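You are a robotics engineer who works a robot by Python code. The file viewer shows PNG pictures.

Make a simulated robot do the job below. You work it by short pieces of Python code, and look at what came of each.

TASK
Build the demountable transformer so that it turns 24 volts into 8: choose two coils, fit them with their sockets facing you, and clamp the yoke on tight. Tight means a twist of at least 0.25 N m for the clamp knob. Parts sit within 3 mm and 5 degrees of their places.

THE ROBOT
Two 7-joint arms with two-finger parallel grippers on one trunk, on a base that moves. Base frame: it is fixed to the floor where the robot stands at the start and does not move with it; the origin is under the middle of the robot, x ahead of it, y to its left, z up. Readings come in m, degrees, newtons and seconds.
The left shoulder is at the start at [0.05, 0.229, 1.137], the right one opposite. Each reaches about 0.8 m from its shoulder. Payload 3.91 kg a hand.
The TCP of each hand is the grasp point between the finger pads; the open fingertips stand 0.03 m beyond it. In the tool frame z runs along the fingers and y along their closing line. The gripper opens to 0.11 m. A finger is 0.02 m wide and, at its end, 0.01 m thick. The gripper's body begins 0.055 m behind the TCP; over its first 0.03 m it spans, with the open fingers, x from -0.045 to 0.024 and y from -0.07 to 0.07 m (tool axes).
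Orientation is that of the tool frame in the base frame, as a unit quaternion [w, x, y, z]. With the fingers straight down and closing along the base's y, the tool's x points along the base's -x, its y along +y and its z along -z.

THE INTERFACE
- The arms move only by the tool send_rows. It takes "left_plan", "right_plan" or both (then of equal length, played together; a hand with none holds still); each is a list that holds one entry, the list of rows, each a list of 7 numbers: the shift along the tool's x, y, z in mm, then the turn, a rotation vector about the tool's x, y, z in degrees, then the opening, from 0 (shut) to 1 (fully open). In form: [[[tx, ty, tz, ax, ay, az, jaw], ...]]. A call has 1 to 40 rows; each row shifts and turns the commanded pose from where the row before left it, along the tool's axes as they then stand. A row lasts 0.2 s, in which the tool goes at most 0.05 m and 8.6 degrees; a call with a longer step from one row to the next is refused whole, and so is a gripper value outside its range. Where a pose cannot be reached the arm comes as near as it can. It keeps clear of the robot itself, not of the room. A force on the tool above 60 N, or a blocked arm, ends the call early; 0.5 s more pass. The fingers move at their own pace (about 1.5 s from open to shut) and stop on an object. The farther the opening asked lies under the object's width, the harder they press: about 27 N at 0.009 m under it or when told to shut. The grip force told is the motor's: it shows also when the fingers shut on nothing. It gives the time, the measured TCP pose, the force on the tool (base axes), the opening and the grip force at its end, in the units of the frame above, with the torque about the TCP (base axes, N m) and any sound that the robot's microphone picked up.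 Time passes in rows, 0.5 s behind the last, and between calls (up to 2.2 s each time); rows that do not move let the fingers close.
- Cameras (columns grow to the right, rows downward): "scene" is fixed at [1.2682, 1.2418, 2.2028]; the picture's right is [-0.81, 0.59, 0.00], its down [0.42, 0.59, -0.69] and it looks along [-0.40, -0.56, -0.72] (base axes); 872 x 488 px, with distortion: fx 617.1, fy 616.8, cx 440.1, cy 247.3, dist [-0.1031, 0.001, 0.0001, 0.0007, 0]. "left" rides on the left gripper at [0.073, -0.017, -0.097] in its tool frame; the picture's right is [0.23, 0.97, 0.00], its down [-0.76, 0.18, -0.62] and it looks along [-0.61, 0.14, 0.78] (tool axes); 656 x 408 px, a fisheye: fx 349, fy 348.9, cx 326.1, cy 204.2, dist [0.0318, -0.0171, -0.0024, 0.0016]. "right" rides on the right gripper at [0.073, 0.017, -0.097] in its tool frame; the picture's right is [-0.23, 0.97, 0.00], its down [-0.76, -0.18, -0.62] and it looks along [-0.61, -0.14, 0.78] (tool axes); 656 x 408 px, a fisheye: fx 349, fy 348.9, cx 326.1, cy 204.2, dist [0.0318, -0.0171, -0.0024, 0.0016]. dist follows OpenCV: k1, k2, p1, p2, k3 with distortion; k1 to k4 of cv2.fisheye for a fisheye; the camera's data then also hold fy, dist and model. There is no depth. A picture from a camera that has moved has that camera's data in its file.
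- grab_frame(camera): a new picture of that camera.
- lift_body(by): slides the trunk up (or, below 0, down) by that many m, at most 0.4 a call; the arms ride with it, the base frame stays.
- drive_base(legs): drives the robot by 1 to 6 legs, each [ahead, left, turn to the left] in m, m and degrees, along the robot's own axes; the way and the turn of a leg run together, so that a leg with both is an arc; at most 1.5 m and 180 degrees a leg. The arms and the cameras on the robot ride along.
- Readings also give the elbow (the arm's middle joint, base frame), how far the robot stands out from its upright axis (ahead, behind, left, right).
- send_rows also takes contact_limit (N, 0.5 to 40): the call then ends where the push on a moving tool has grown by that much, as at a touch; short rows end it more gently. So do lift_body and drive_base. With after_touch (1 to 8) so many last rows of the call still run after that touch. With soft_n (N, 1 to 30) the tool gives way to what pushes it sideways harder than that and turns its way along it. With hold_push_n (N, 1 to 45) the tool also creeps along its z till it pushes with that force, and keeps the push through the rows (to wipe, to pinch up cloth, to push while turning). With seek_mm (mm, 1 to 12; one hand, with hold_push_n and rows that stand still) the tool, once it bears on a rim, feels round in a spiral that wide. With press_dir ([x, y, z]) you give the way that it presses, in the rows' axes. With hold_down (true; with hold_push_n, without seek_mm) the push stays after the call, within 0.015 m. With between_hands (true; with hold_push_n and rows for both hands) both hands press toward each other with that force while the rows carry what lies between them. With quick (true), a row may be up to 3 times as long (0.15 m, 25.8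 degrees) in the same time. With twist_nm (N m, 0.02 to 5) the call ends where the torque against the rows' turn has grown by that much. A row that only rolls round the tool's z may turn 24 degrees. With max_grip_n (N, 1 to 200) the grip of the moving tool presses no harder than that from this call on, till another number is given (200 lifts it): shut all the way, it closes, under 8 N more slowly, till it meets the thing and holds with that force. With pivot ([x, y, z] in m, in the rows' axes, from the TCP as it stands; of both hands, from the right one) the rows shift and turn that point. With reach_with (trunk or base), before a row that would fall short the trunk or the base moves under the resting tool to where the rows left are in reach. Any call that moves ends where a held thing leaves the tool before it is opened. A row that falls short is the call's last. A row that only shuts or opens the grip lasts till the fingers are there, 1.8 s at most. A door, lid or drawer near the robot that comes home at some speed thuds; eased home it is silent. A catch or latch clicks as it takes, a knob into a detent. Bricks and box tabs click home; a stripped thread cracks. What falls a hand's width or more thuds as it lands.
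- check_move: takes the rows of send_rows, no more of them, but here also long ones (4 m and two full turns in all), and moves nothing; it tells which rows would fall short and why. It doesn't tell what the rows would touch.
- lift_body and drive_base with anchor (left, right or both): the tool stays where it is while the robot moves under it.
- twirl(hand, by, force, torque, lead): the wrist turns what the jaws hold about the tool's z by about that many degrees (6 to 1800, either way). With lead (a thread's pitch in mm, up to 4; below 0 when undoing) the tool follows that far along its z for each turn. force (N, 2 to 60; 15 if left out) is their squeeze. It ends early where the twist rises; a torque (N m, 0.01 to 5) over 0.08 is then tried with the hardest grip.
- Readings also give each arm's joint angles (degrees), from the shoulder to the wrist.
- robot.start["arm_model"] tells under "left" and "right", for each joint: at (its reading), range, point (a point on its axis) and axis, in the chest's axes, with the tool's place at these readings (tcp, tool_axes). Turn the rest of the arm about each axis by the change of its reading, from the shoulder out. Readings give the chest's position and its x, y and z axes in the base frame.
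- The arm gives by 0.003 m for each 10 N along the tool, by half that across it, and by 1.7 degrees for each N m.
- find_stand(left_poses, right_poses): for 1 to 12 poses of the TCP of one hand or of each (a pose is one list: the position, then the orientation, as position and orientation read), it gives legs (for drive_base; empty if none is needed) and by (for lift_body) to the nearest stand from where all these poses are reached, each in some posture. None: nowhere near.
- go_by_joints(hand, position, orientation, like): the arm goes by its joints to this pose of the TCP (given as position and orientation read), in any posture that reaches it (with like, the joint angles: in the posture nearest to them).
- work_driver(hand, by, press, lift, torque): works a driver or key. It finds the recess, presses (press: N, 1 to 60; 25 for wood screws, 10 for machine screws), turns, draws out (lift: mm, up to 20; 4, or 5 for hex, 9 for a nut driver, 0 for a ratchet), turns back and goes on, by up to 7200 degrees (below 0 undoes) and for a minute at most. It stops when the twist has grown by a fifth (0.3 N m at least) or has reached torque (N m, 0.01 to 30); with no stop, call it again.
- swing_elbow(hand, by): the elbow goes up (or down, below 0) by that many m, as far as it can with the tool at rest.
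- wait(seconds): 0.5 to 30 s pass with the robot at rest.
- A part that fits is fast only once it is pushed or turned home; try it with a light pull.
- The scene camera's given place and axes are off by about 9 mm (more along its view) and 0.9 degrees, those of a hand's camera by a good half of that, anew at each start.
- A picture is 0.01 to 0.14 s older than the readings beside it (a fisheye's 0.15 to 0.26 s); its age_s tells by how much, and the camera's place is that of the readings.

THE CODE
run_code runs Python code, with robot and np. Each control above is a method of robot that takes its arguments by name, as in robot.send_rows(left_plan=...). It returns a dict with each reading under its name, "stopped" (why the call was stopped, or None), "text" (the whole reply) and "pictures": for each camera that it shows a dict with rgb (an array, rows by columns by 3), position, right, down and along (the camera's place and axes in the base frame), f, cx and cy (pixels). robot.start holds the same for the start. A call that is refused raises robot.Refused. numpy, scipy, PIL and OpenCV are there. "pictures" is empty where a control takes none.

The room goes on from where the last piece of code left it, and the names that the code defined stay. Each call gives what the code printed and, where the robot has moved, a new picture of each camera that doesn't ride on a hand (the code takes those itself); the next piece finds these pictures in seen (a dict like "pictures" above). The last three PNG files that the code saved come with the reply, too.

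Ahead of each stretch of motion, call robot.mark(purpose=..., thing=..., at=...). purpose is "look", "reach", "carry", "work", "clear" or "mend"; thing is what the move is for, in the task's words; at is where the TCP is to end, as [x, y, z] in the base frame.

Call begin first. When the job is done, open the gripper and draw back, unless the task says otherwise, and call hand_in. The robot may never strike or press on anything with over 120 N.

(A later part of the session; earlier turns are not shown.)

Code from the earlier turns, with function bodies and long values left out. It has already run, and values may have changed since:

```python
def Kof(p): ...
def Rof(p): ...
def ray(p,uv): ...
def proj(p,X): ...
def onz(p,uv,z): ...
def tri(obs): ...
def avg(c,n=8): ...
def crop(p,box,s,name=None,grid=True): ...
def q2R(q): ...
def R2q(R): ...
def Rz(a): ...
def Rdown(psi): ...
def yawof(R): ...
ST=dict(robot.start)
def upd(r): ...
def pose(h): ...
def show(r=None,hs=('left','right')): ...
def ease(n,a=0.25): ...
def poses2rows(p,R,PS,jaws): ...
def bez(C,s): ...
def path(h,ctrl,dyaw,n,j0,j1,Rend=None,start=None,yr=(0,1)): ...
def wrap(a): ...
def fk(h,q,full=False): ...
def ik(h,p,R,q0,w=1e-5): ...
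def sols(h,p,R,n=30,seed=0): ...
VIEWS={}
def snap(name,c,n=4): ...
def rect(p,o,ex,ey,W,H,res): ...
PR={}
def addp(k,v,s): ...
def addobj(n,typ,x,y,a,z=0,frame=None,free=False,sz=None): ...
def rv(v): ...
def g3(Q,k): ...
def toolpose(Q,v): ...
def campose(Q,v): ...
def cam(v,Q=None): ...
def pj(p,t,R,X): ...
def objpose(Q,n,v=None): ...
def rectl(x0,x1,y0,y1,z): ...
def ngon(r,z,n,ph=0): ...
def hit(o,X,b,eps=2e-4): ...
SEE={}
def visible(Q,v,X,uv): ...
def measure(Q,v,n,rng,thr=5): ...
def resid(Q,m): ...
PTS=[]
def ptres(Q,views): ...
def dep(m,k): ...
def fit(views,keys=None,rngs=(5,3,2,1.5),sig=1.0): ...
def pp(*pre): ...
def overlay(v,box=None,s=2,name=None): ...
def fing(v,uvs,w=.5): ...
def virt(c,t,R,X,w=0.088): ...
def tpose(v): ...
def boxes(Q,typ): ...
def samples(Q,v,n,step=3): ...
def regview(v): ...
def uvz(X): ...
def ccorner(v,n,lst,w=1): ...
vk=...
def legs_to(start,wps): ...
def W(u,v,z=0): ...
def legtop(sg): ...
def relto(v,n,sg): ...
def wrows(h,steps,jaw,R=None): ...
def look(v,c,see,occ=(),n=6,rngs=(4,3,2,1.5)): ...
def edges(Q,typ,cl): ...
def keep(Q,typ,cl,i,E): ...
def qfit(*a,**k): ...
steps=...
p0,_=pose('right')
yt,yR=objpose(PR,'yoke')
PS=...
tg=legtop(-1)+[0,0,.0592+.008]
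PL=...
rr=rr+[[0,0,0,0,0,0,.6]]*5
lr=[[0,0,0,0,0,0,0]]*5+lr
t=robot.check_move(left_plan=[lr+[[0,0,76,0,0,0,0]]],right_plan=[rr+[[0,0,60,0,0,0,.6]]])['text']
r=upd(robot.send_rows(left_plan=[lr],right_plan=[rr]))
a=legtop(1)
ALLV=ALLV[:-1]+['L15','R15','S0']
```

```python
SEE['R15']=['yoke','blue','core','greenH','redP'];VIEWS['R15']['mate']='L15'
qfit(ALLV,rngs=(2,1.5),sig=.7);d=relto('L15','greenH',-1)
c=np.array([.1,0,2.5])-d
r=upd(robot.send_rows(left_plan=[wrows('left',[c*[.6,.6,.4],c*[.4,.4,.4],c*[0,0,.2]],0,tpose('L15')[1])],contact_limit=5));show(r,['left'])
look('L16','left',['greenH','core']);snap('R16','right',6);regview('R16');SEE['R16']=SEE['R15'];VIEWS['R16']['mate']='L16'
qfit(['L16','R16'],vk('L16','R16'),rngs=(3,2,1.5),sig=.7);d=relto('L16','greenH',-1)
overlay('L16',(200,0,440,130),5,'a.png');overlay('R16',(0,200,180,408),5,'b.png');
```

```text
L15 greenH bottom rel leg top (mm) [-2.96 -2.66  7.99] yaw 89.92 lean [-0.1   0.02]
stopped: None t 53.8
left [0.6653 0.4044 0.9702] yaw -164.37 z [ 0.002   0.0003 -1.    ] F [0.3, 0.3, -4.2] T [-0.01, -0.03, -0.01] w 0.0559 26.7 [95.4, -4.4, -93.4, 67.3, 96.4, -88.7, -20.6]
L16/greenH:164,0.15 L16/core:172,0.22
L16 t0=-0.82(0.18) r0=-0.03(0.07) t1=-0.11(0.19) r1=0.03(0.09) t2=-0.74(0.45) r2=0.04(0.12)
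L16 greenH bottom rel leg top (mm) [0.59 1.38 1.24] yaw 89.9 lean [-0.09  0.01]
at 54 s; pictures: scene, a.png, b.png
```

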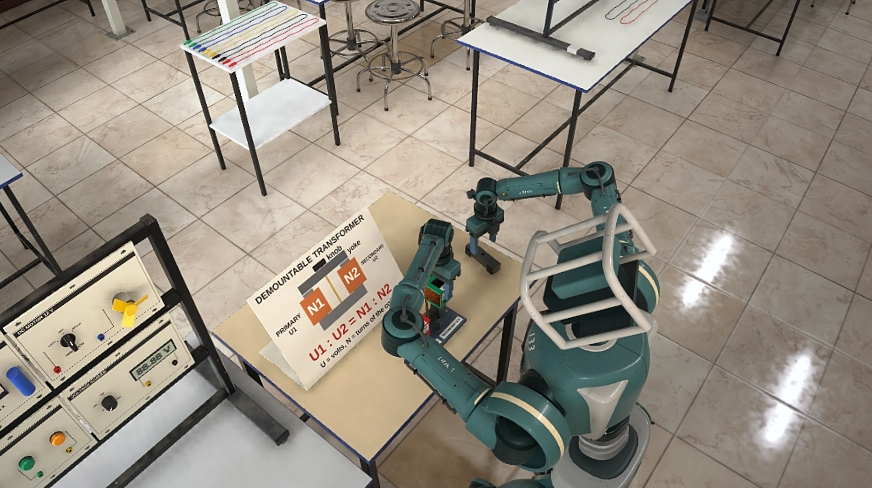

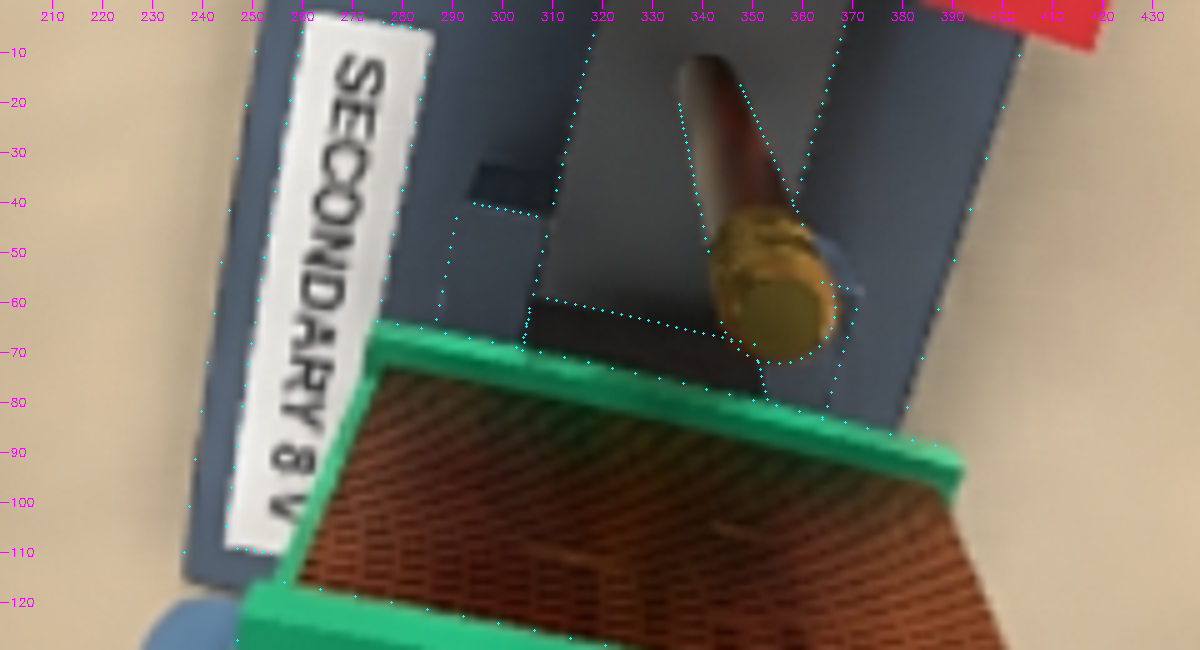

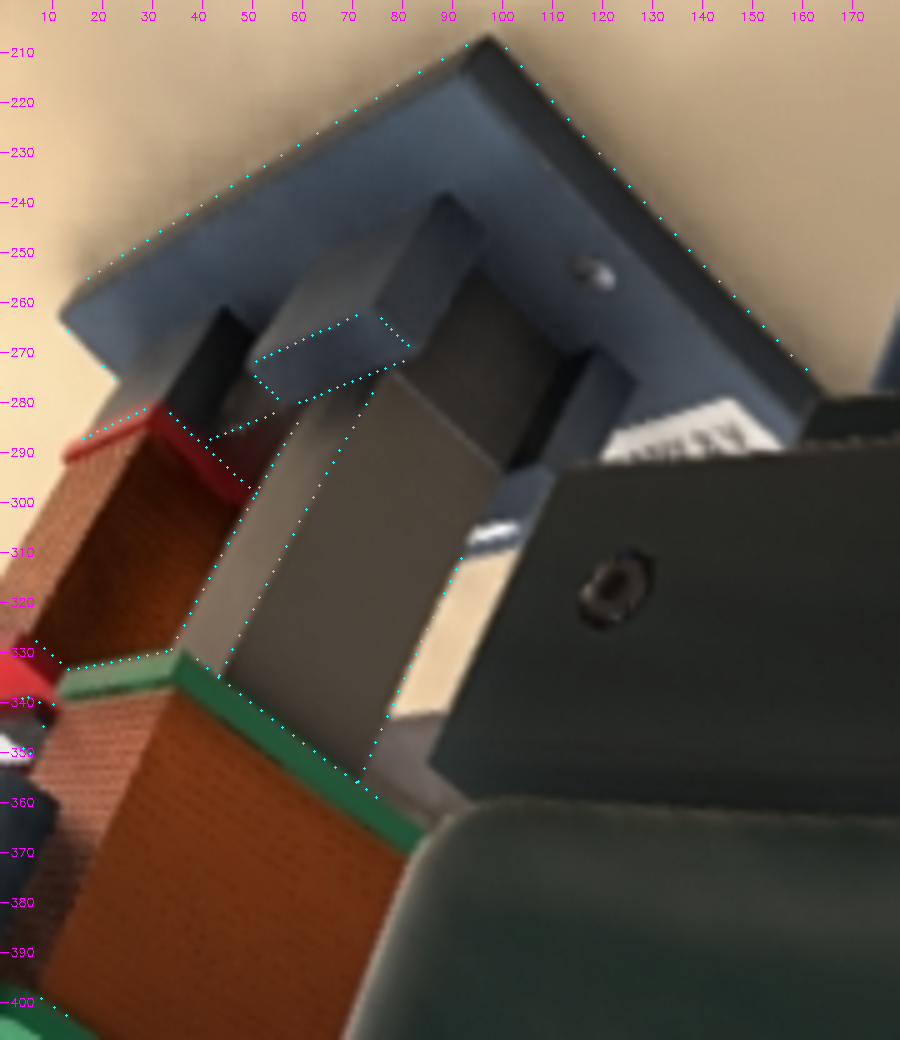

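```python
steps=[(-.45,-1.25,0),(0,0,-.3),(0,0,-.7),(0,0,-1),(0,0,-1),(0,0,-1),(0,0,-1.5),(0,0,-3)]+[(0,0,-5)]*11+[(0,0,-3),(0,0,-2),(0,0,-1.2),(0,0,-1),(0,0,-1)]
print(np.sum(steps,0))
r=upd(robot.send_rows(left_plan=[wrows('left',steps,0,tpose('L16')[1])],contact_limit=6));show(r,['left'])
look('L17','left',['greenH','core']);d=relto('L17','greenH',-1);overlay('L17',None,2,'b.png');
```

```text
[ -0.45  -1.25 -71.7 ]
stopped: stopped in row 8 (left hand): the force on the tool changed by as much as was asked; the commanded pose now lies on the row's line, as far along as the tool got t 55.9
left [0.6649 0.4043 0.9668] yaw -164.37 z [ 0.002   0.0003 -1.    ] F [1.2, 0.5, -4.1] T [0.0, -0.05, -0.05] w 0.0559 27.4 [95.1, -4.5, -93.3, 66.9, 96.2, -88.7, -20.9]
L17/greenH:164,0.15 L17/core:171,0.24
L17 t0=-0.25(0.18) r0=-0.08(0.07) t1=-0.74(0.19) r1=0.03(0.08) t2=0.18(0.44) r2=0.05(0.12)
L17 greenH bottom rel leg top (mm) [ 0.64  0.67 -0.8 ] yaw 89.88 lean [-0.07  0.1 ]
at 56 s; pictures: scene, b.png
```

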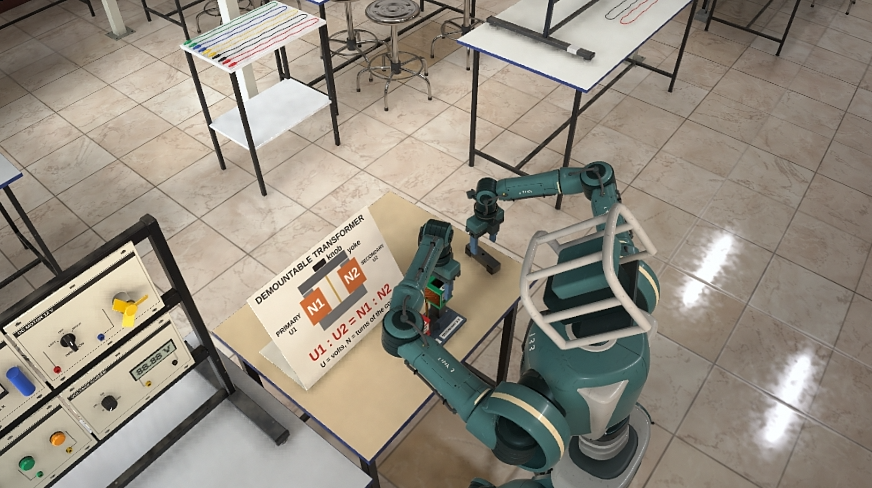

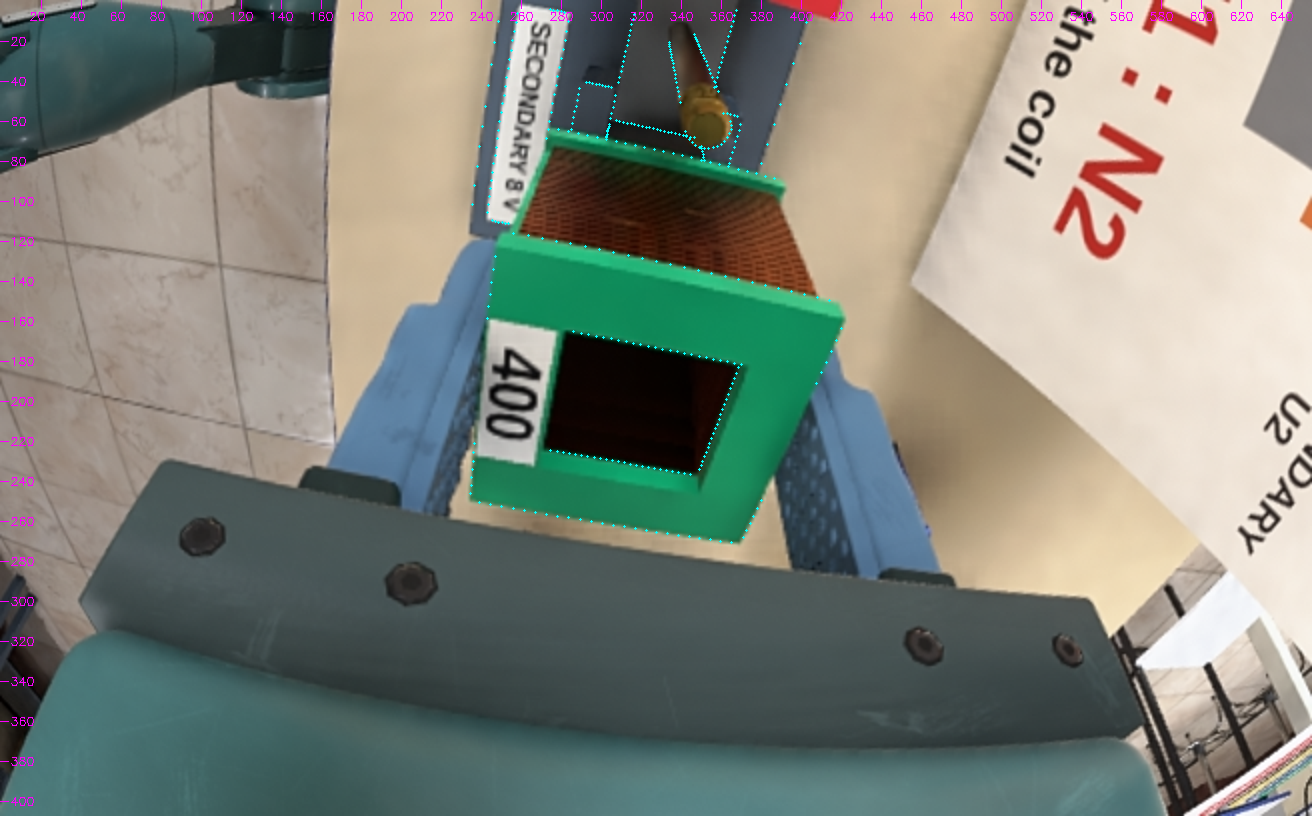

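```python
steps=[(-.55,-.7,0.1),(0,0,-.3),(0,0,-.7),(0,0,-1),(0,0,-1),(0,0,-1.5),(0,0,-3)]+[(0,0,-5)]*11+[(0,0,-3),(0,0,-2),(0,0,-1.2),(0,0,-1)]
print(np.sum(steps,0))
r=upd(robot.send_rows(left_plan=[wrows('left',steps,0,tpose('L16')[1])],contact_limit=7));show(r,['left'])
look('L18','left',['greenH','core']);d=relto('L18','greenH',-1);overlay('L18',None,2,'b.png');
```

```text
[ -0.55  -0.7  -69.6 ]
stopped: None t 60.5
left [0.6656 0.4039 0.8997] yaw -164.37 z [ 0.002   0.0003 -1.    ] F [-0.2, 0.2, -2.5] T [0.02, 0.06, 0.0] w 0.0559 27.1 [88.1, -4.9, -96.6, 66.1, 91.0, -83.4, -21.0]
L18/greenH:106,0.16 L18/core:248,0.16
L18 t0=-0.68(0.12) r0=-0.07(0.05) t1=-0.70(0.08) r1=0.06(0.06) t2=0.41(0.19) r2=0.09(0.08)
L18 greenH bottom rel leg top (mm) [  0.78   0.26 -67.67] yaw 89.92 lean [-0.05  0.08]
at 61 s; pictures: scene, b.png
```

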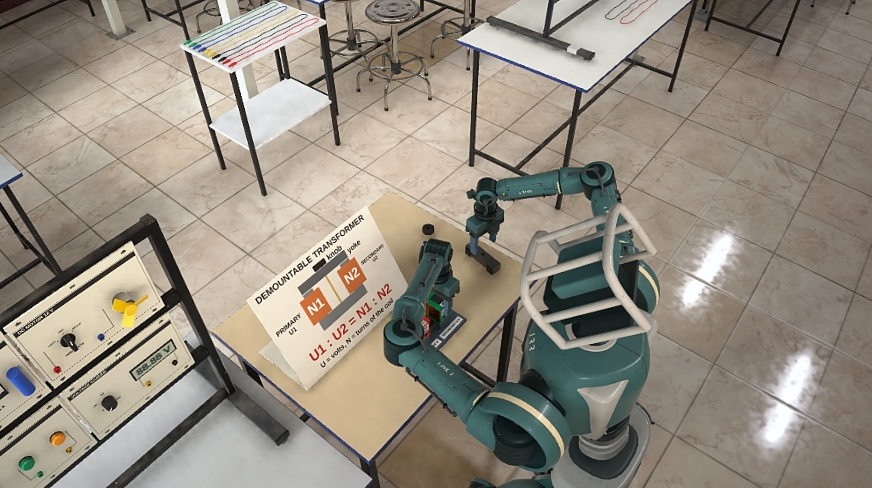

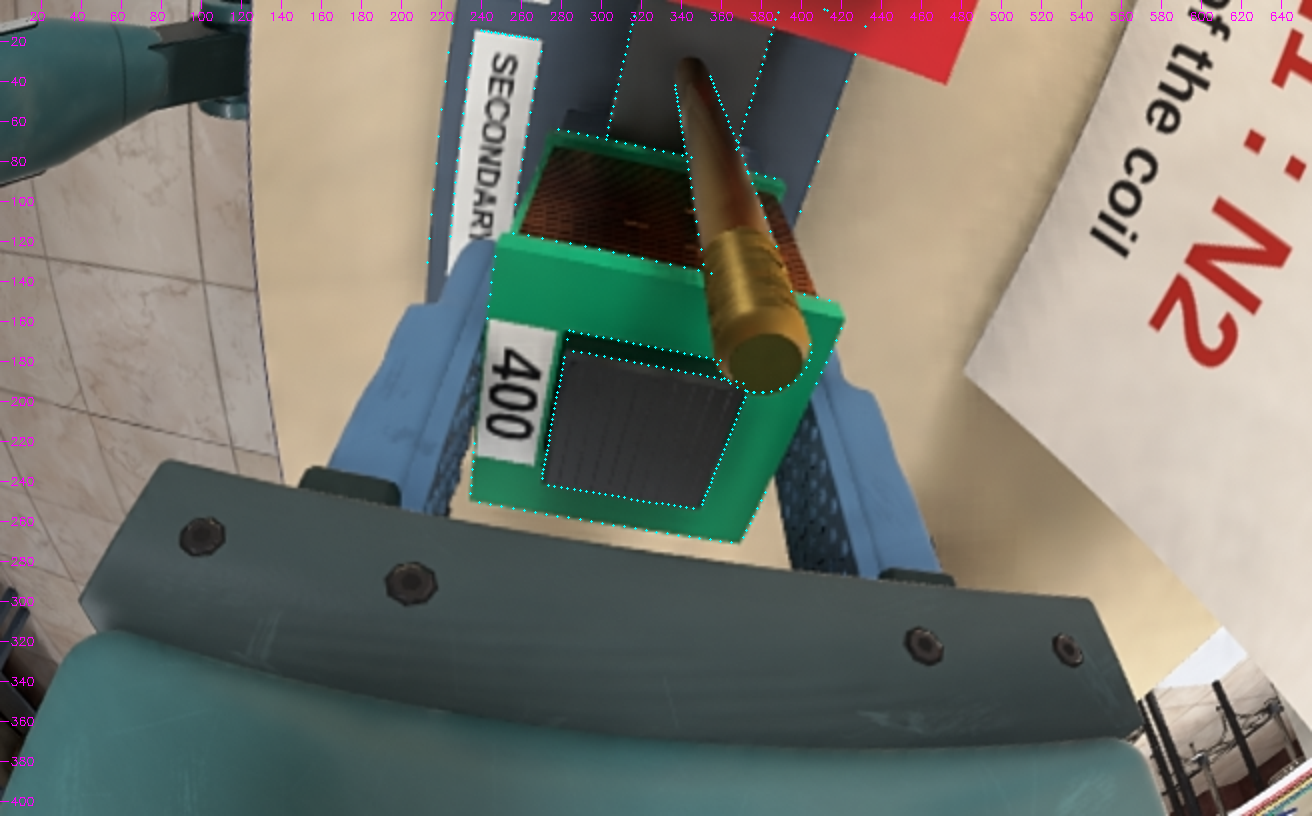

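```python
ct_,cR=objpose(PR,'core');X=[ct_+cR@x for x in np.array([[0,0,.16],[0,.018,.138],[.063,.015,.11],[-.063,.015,.11]])]
chp=np.array(ST['chest position']);chR=np.array(ST['chest axes']).T
for u,v,z,a in [(.58,0,1.0,-74),(.58,.11,1.0,-74),(.58,-.02,1.04,-74),(.58,.09,1.04,-74),(.58,0,1.0,-235),(.58,.11,1.0,-235),(.58,0,1.0,-254),(.58,.11,1.0,-254),(.58,0,.96,-254),(.58,.11,.96,-254)]:
    uv,ok,ds=virt('left',W(u,v,z),Rdown(a),X,.075);q,e=ik('left',chR.T@(W(u,v,z)-chp),chR.T@Rdown(a),np.array(ST['left_joint angles']))
    print(u,v,z,a,uv.tolist(),ok,ds[0].round(2),q.round(0))
```

```text
0.58 0 1.0 -74 [[28.0, 246.0], [35.0, 211.0], [116.0, 206.0], [5.0, 180.0]] [ True  True  True  True] 0.31 [106.  49. -96. 125. 102. -89.  74.]
0.58 0.11 1.0 -74 [[-15.0, 119.0], [3.0, 77.0], [100.0, 71.0], [-22.0, 65.0]] [False False  True False] 0.25 [102.  39. -96. 100. 100. -90.  58.]
0.58 -0.02 1.04 -74 [[58.0, 230.0], [65.0, 199.0], [137.0, 195.0], [33.0, 173.0]] [False  True False  True] 0.34 [113.  49. -96. 127. 109. -91.  76.]
0.58 0.09 1.04 -74 [[28.0, 117.0], [42.0, 82.0], [129.0, 79.0], [12.0, 69.0]] [ True  True  True  True] 0.28 [ 113.   40. -103.  103.  108.  -89.   59.]
0.58 0 1.0 -235 [[672.0, 165.0], [639.0, 165.0], [587.0, 94.0], [641.0, 180.0]] [False  True  True  True] 0.29 [ 96.  49. -86. 125.  99. -95. -86.]
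0.58 0.11 1.0 -235 [[567.0, 266.0], [538.0, 259.0], [484.0, 202.0], [559.0, 257.0]] [ True  True  True  True] 0.28 [  97.   39.  -89.  100.   96.  -94. -102.]
0.58 0 1.0 -254 [[702.0, 57.0], [669.0, 67.0], [590.0, 8.0], [680.0, 83.0]] [False False  True False] 0.27 [  96.   49.  -85.  125.   98.  -95. -105.]
0.58 0.11 1.0 -254 [[625.0, 198.0], [595.0, 198.0], [521.0, 153.0], [620.0, 190.0]] [ True  True  True  True] 0.27 [  96.   39.  -88.  100.   96.  -95. -121.]
0.58 0 0.96 -254 [[748.0, 86.0], [711.0, 94.0], [633.0, 24.0], [714.0, 106.0]] [False False  True False] 0.25 [  95.   49.  -92.  126.   93.  -89. -105.]
0.58 0.11 0.96 -254 [[658.0, 238.0], [624.0, 236.0], [548.0, 187.0], [645.0, 219.0]] [False  True  True  True] 0.25 [  94.   40.  -93.  101.   93.  -89. -121.]
at 61 s; pictures: none, as the robot has not moved
```

```python
best=None
for a in [-74,-78,-82,-86]:
  for v in [-.02,0]:
    for z in [1.0,1.02]:
      o=[virt('left',W(.57,v+dv,z),Rdown(a),X,.075) for dv in(0,.11)];sc=sum(x[1].sum() for x in o)+2*o[1][1][:2].sum()+min(o[1][0][:,0].min(),20)/100
      if best is None or sc>best[0]: best=(sc,a,v,z,o)
print(best);_,a,v,z,_=best
robot.mark(purpose='clear',thing='green 400-turn coil',at=list(W(.57,v,z)))
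r=upd(robot.send_rows(left_plan=[[[0,0,0,0,0,0,.68]]]));show(r,['left'])
p0,_=pose('left');yt,yR=objpose(PR,'yoke');tg=np.array([yt[0],yt[1],yt[2]+PR['yH']+.007])
lr,PL=path('left',[p0+[0,0,.11],p0+[0,0,.15],W(.57,v,z)],wrap(a-yawof(pose('left')[1])),17,.68,.68,yr=(.2,1))
rr,_=path('right',[tg+[0,0,.04],tg+[0,0,.02],tg],0,7,.6,.55,Rend=Rdown(PR['yoke.a']),start=tpose('R16'),yr=(0,.6));rr=[[0,0,0,0,0,0,.6]]*10+rr
print(np.linalg.norm(np.array(lr)[:,3:6],axis=1).max(),np.array([uvz(p) for p,_ in PL[:7]]))
t=robot.check_move(left_plan=[lr],right_plan=[rr])['text'];print(t)
if t.startswith('every'):
    robot.mark(purpose='reach',thing='yoke (left hand draws back)',at=list(tg))
    r=upd(robot.send_rows(left_plan=[lr],right_plan=[rr]));show(r)
    a=legtop(-1);addobj('greenP','coil',a[0],a[1],PR['core.a']+90,z=.0425,sz=.001)
    for k,s in[('x',.0003),('y',.0003),('a',.7)]: addp('greenP.'+k,PR['greenP.'+k],s)
    look('L19','left',['core','redP','greenP']);look('R19','right',['yoke','blue'],rngs=(7,5,3,2,1.5))
    t,R=tpose('R19');print('yoke in tool',R.T@(yt-t),yawof(R))
    overlay('L19',(0,100,260,330),4,'a.png');overlay('R19',None,2,'b.png')
```

```text
(np.float64(9.09), -78, -0.02, 1.02, [(array([[ 70., 262.],
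       [ 75., 229.],
       [150., 221.],
       [ 41., 202.]]), array([False, False, False,  True]), array([0.3298, 0.3295, 0.319 , 0.3844])), (array([[ 27., 150.],
       [ 40., 112.],
       [131., 102.],
       [  9.,  98.]]), array([ True,  True,  True,  True]), array([0.268 , 0.2749, 0.261 , 0.3379]))])
stopped: None t 61.1
left [0.6655 0.4032 0.8987] yaw -164.37 z [-0.0003  0.002  -1.    ] F [-0.2, 0.8, -0.6] T [-0.04, -0.01, 0.0] w 0.0746 0.1 [87.9, -4.9, -96.6, 65.8, 90.9, -83.3, -21.3]
7.760906092788783 [[0.3308 0.1273 0.9036]
 [0.3309 0.1273 0.9176]
 [0.3314 0.127  0.9389]
 [0.3339 0.1254 0.9644]
 [0.3415 0.1207 0.9895]
 [0.3571 0.1111 1.0088]
 [0.3779 0.0984 1.0198]]
every row is in reach
stopped: None t 64.8
left [0.8558 0.6103 1.0197] yaw -78.23 z [-0.0025 -0.0031 -1.    ] F [0.1, 0.4, -0.2] T [-0.01, -0.04, -0.03] w 0.0746 0.0 [107.2, 47.8, -93.1, 128.5, 104.9, -90.1, 74.5]
right [0.4206 0.2946 0.8371] yaw 94.94 z [-0.0028 -0.0001 -1.    ] F [-0.5, 0.8, 0.5] T [0.01, -0.02, 0.02] w 0.0599 0.1 [97.9, 52.7, -122.9, 83.6, -81.6, 64.3, 40.4]
L19/core:156,0.38 L19/redP:12,0.37 L19/greenP:40,0.64
L19 t0=-2.98(0.51) r0=-0.20(0.11) t1=-0.41(0.55) r1=0.07(0.10) t2=1.09(0.57) r2=-0.43(0.10)
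R19/yoke:80,0.49 R19/blue:30,0.21
R19 t0=0.48(0.09) r0=-0.14(0.13) t1=1.46(0.12) r1=-0.22(0.12) t2=2.54(0.27) r2=-0.12(0.09)
yoke in tool [0.0005 0.0021 0.0415] 94.82759673624408
at 65 s; pictures: scene, a.png, b.png
```

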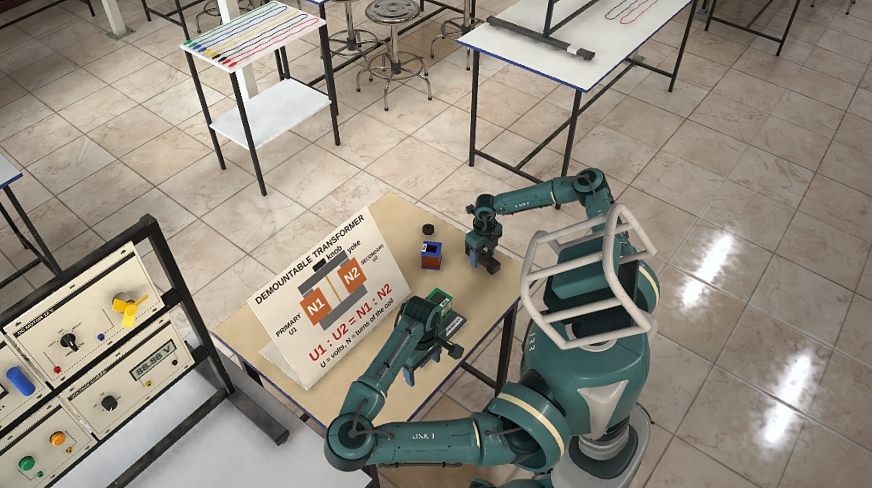

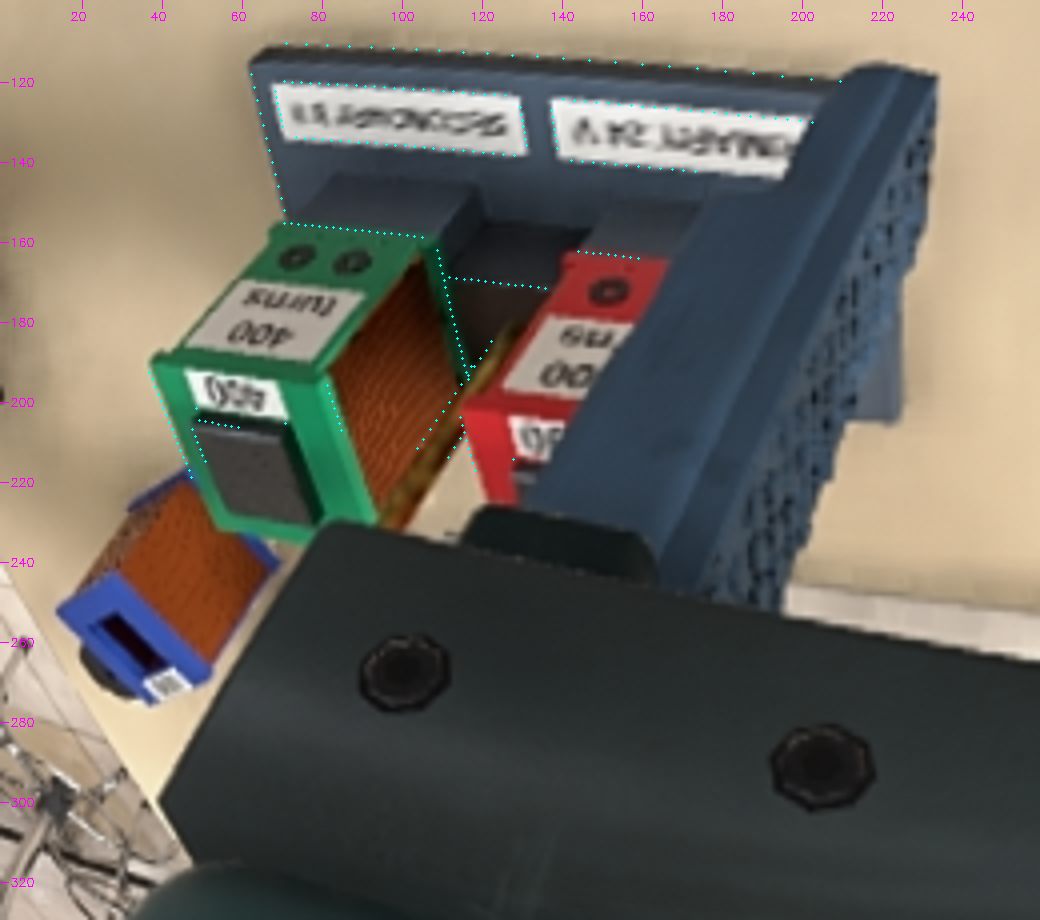

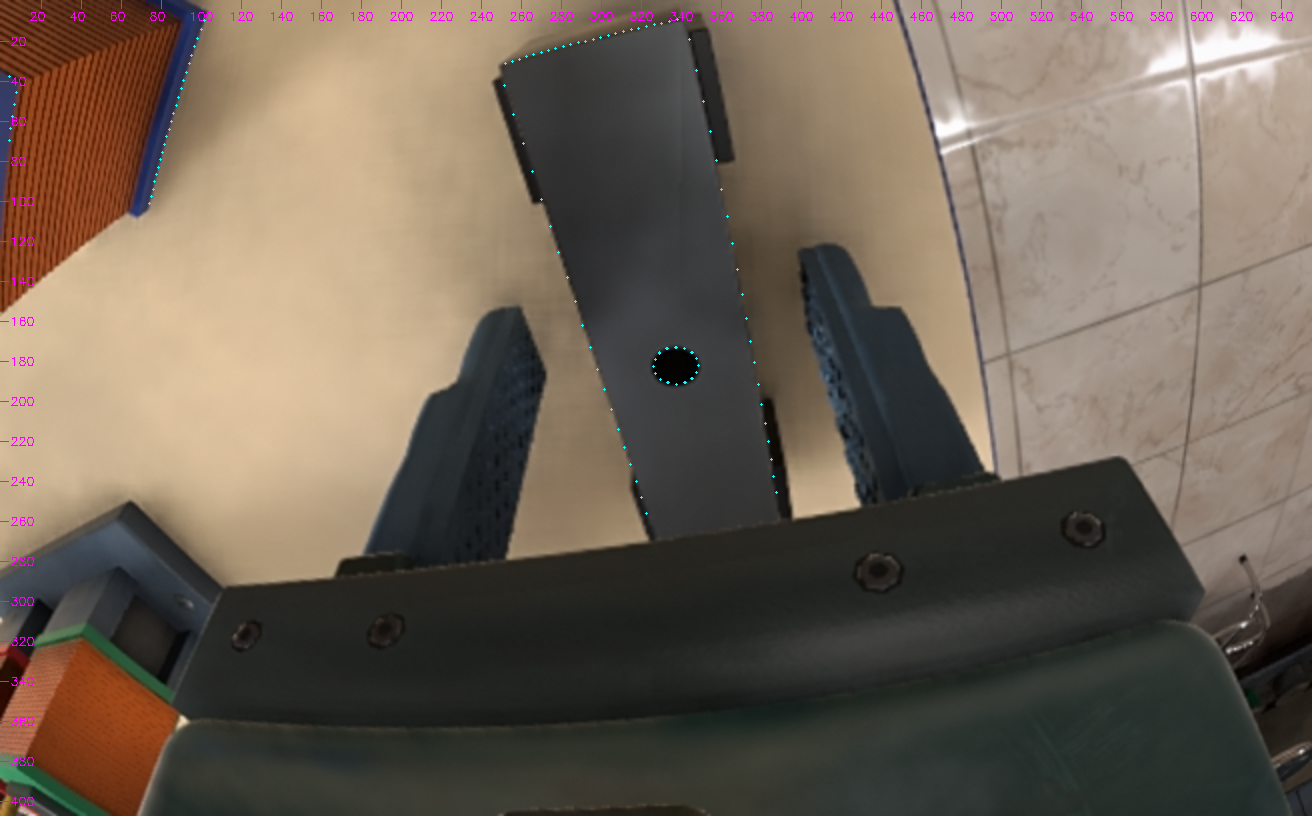

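```python
r=upd(robot.send_rows(right_plan=[[[.4,1.8,0,0,0,0,.42],[0,0,0,0,0,0,0]]]));show(r,['right'])
addobj('yokeH','yoke',0,0,0,z=-.0405,frame='right',free=True)
for k in['rx','ry']: addp('yokeH.'+k,0,.3)
snap('R20','right',6);regview('R20');SEE['R20']=['yokeH','blue','core','greenP']
ok_=lambda n:[k for k in PR if k.startswith(n+'.')]
fit(['R20'],vk('R20')+ok_('yokeH'),rngs=(6,4,3,2,1.5));pp('yokeH','R20')
if .025<ST['right_gripper_width']<.033:
    p0,_=tpose('R20');ct_,cR=objpose(PR,'core');tg=ct_+[0,0,PR['sz']+.041+.007]
    rr,PS=path('right',[p0+[0,0,.14],p0+[0.05,0.02,.21],tg+[0,0,.05],tg+[0,0,.03],tg],wrap(PR['core.a']+180-yawof(tpose('R20')[1])),21,0,0,start=tpose('R20'),yr=(.1,.9))
    print(np.linalg.norm(np.array(rr)[:,3:6],axis=1).max());print(np.array([np.r_[uvz(p),yawof(R)] for p,R in PS]))
    t=robot.check_move(right_plan=[rr+[[0,0,55,0,0,0,0]]])['text'];print(t)
overlay('R20',None,2,'b.png');
```

```text
stopped: None t 66.1
right [0.4199 0.2947 0.8371] yaw 94.94 z [-0.0027 -0.0029 -1.    ] F [-0.3, -0.8, -0.2] T [-0.03, -0.01, 0.0] w 0.0299 26.9 [97.9, 52.9, -122.8, 83.5, -81.7, 64.3, 40.1]
R20/yokeH:61,0.26 R20/blue:27,0.04 R20/core:47,0.24 R20/greenP:44,0.19
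yokeH x=0.39(0.23) y=-0.08(0.21) a=0.04(0.20) z=-38.18(0.37) rx=0.03(0.30) ry=-0.07(0.29)
R20 t0=-0.82(0.31) r0=0.07(0.12) t1=-0.18(0.29) r1=-0.18(0.11) t2=0.24(0.44) r2=-0.10(0.07)
7.336364893835244
[[   0.0642    0.1653    0.8412   94.8485]
 [   0.0645    0.1652    0.8524   94.8485]
 [   0.0656    0.1651    0.8698   94.8485]
 [   0.0688    0.1647    0.8919   97.8032]
 [   0.0755    0.164     0.9161  104.9291]
 [   0.0864    0.1627    0.9395  112.2637]
 [   0.1015    0.1609    0.9604  119.6001]
 [   0.1201    0.1587    0.9782  126.9365]
 [   0.1412    0.1562    0.9929  134.2728]
 [   0.164     0.1535    1.0047  141.6092]
 [   0.1879    0.1506    1.0142  148.9456]
 [   0.2125    0.1476    1.0216  156.2819]
 [   0.2376    0.1446    1.0272  163.6183]
 [   0.2629    0.1415    1.0311  170.9546]
 [   0.2885    0.1384    1.0333  178.291 ]
 [   0.3142    0.1352    1.0337 -174.3743]
 [   0.339     0.1322    1.0317 -167.2485]
 [   0.3604    0.1295    1.0263 -164.2937]
 [   0.374     0.1279    1.0158 -164.2937]
 [   0.3766    0.1275    1.0051 -164.2937]
 [   0.3766    0.1275    1.0012 -164.2937]]
every row is in reach
at 66 s; pictures: scene, b.png
```

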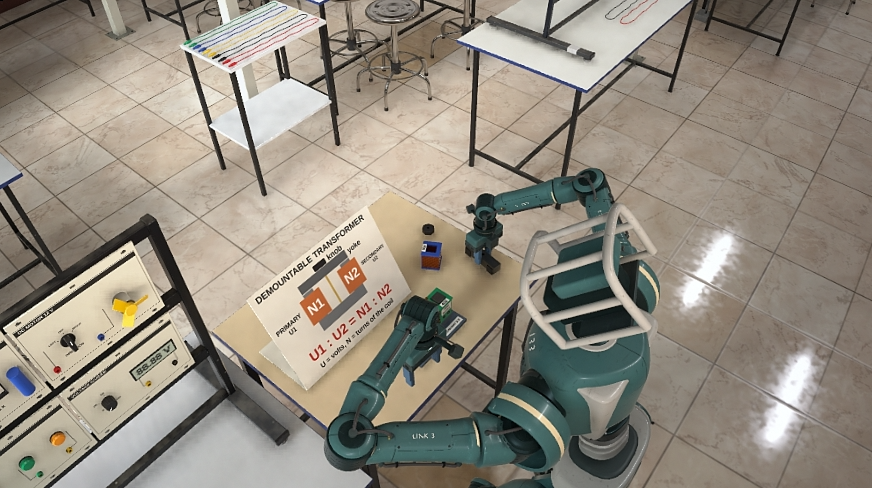

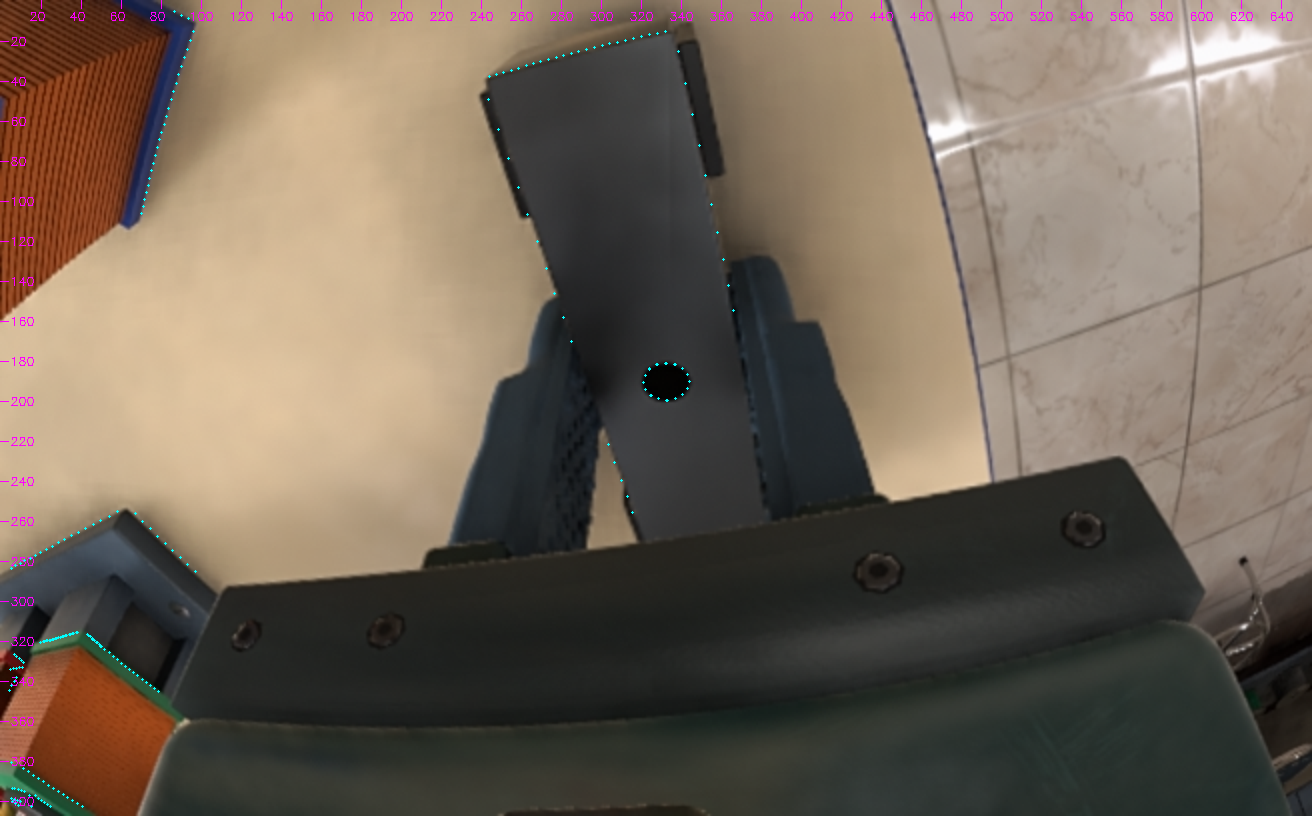

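```python
robot.mark(purpose='carry',thing='yoke onto the core',at=list(ct_+[0,0,.146]))
r=upd(robot.send_rows(right_plan=[rr]));show(r)
addp('yokeH.z',-.039,.0005)
snap('R21','right',8);regview('R21');SEE['R21']=['yokeH','core','redP','greenP']
snap('L21','left',6);regview('L21');SEE['L21']=['yokeH','core','redP','greenP','blue'];VIEWS['L21']['mate']='R21'
fit(['R21'],vk('R21')+ok_('yokeH'),rngs=(6,4,3,2,1.5),sig=.7);pp('yokeH','R21');relto('R21','yokeH',0)
overlay('R21',(190,0,460,220),4,'a.png');overlay('L21',(0,100,260,408),3,'b.png');
```

```text
stopped: None t 70.7
left [0.8553 0.6099 1.019 ] yaw -78.39 z [-0.0013 -0.0015 -1.    ] F [-0.2, -0.1, 0.2] T [0.0, 0.01, -0.01] w 0.0746 0.1 [107.1, 47.7, -93.1, 128.4, 104.9, -90.2, 74.4]
right [0.7096 0.4154 1.0011] yaw -164.37 z [ 0.  0. -1.] F [0.4, 0.2, -8.0] T [0.01, -0.03, 0.03] w 0.0299 26.7 [108.3, 19.2, -104.9, 88.9, -72.4, 81.9, -21.7]
R21/yokeH:61,0.31 R21/core:42,0.18 R21/redP:23,1.07 R21/greenP:12,0.12
yokeH x=0.53(0.20) y=-0.20(0.20) a=-0.47(0.16) z=-38.50(0.23) rx=0.05(0.30) ry=-0.10(0.27)
R21 t0=-2.26(0.37) r0=-0.18(0.09) t1=-0.37(0.27) r1=0.18(0.13) t2=-1.27(0.48) r2=-0.10(0.10)
R21 yokeH bottom rel leg top (mm) [-3.02  0.4  52.73] yaw -180.65 lean [0.32 0.17]
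at 71 s; pictures: scene, a.png, b.png
```

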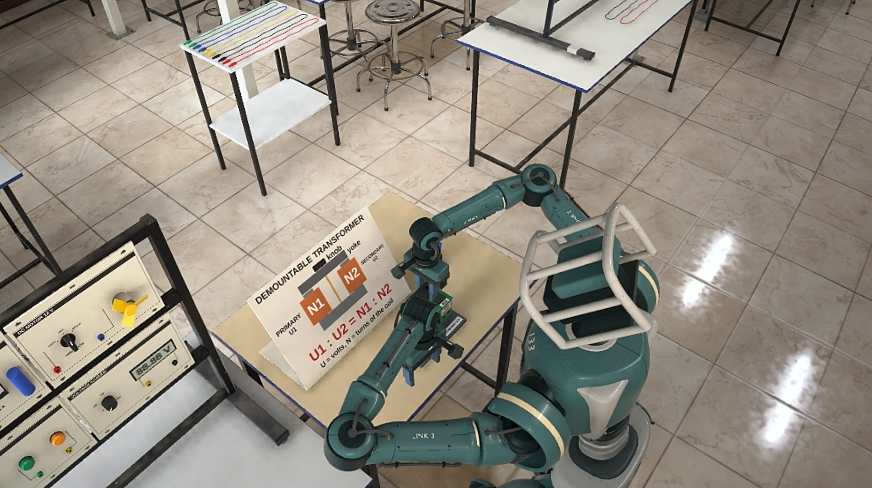

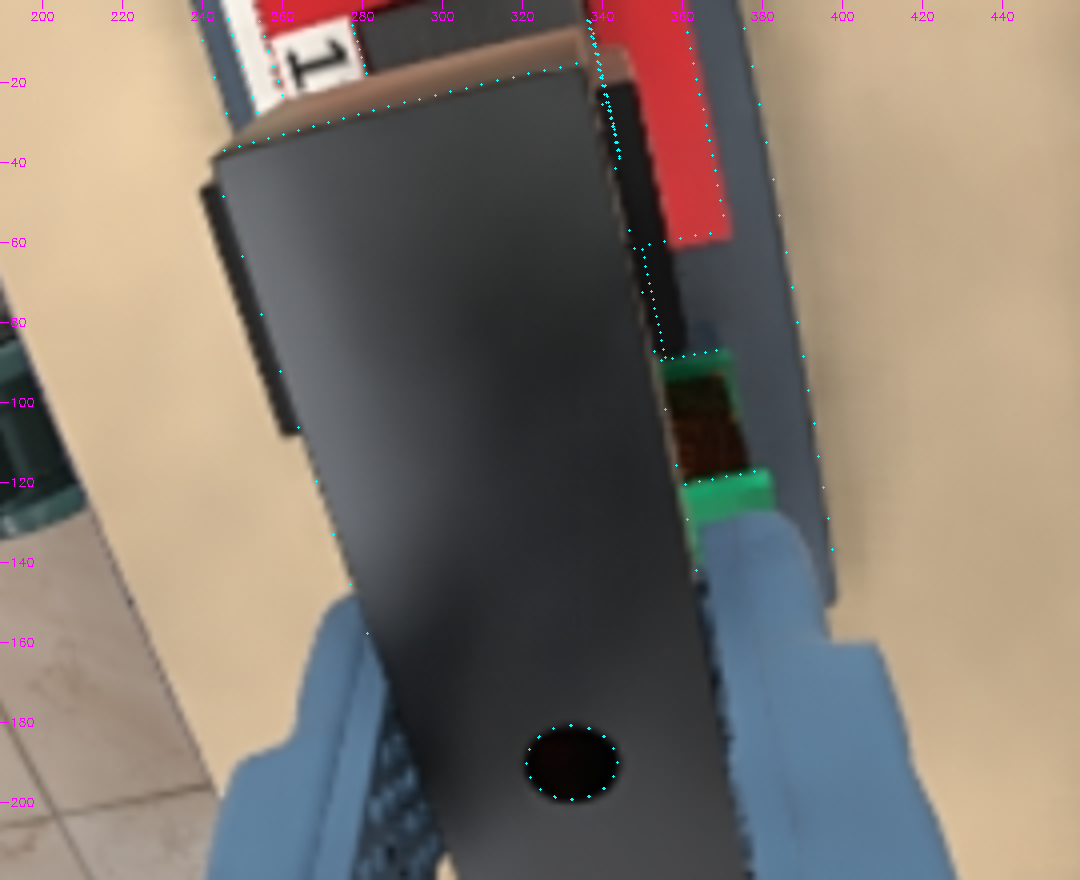

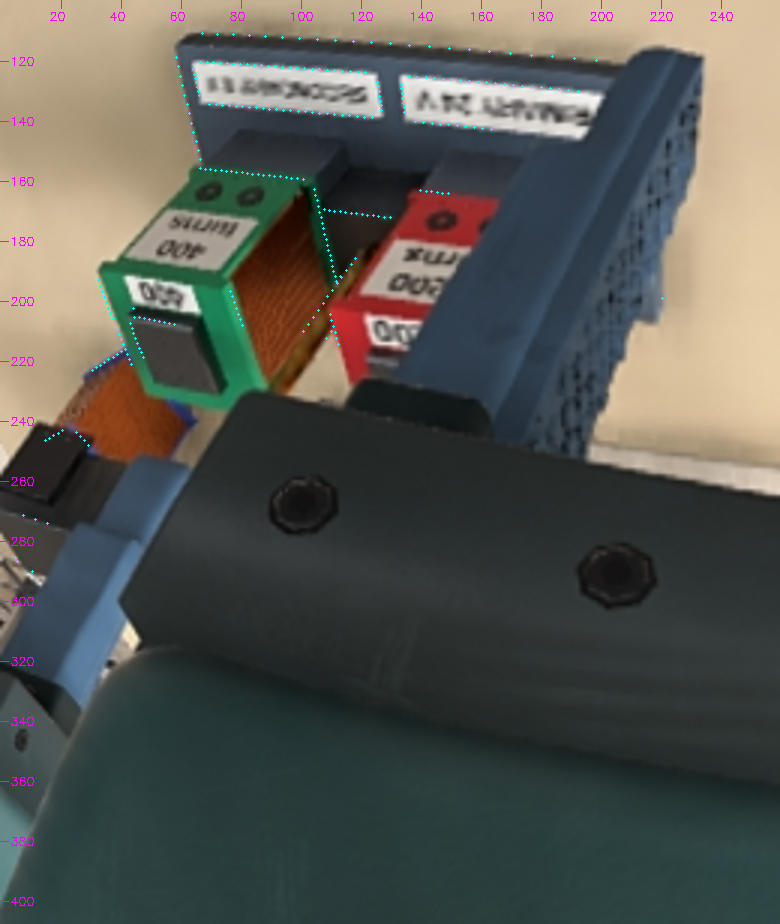

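```python
_boxes1=boxes
def boxes(Q,typ):
    if typ=='yoke': return [(-Q['yl']-.0005,Q['yl']+.0005,-Q['yw']-.0005,Q['yw']+.0005,0.002,Q['yH']-.001),(.034,.062,-.0205,.0205,-.001,.021),(-.062,-.034,-.0205,.0205,-.001,.021)]
    return _boxes1(Q,typ)
def relook(v,n=8):
    old=VIEWS[v];p=snap(v,old['cam'],n)
    if 'mate' in old: p['mate']=old['mate']
    regview(v);print(v,'change',np.abs(p['rgb'].astype(float)-old['rgb']).mean())
relook('R21');relook('L21')
addp('yokeH.a',0,.1)
PTS.append(('R21','yokeH',lambda Q:(0,0,Q['yH']),np.array((332.6,190.1)),2))
fit(['R21','L21'],vk('R21','L21')+ok_('yokeH'),rngs=(4,3,2,1.5),sig=.7);pp('yokeH','R21','L21');d=relto('R21','yokeH',0)
t,R=tpose('R21')
for dz in(-.0385,-.039,-.0395): print(cR.T@(onz(cam('R21'),[(332.6,190.1)],t[2]+dz+PR['yH'])[0]-legtop(0))*1000)
overlay('R21',(190,0,460,220),4,'a.png');overlay('L21',(0,100,260,408),3,'b.png');
```

```text
R21 change 1.5340061075243105
L21 change 2.5927860473457676
R21/yokeH:62,0.38 R21/core:28,0.26 R21/redP:19,0.35 R21/greenP:11,0.11 L21/yokeH:5,0.30 L21/core:152,0.16 L21/redP:9,0.09 L21/greenP:38,0.62 L21/blue:5,0.12
yokeH x=0.58(0.18) y=-0.02(0.17) a=-0.07(0.08) z=-38.60(0.18) rx=0.06(0.29) ry=-0.15(0.25)
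R21 t0=-2.25(0.33) r0=-0.31(0.09) t1=0.33(0.27) r1=0.11(0.13) t2=-0.71(0.38) r2=-0.02(0.11)
L21 t0=0.08(0.44) r0=0.04(0.10) t1=0.35(0.45) r1=0.01(0.08) t2=0.54(0.48) r2=0.05(0.07)
R21 yokeH bottom rel leg top (mm) [-2.85  0.8  53.18] yaw -180.17 lean [0.34 0.33]
[-2.5547  1.0668 85.0226]
[-2.9066  1.1422 84.5226]
[-3.2585  1.2176 84.0226]
at 71 s; pictures: a.png, b.png
```

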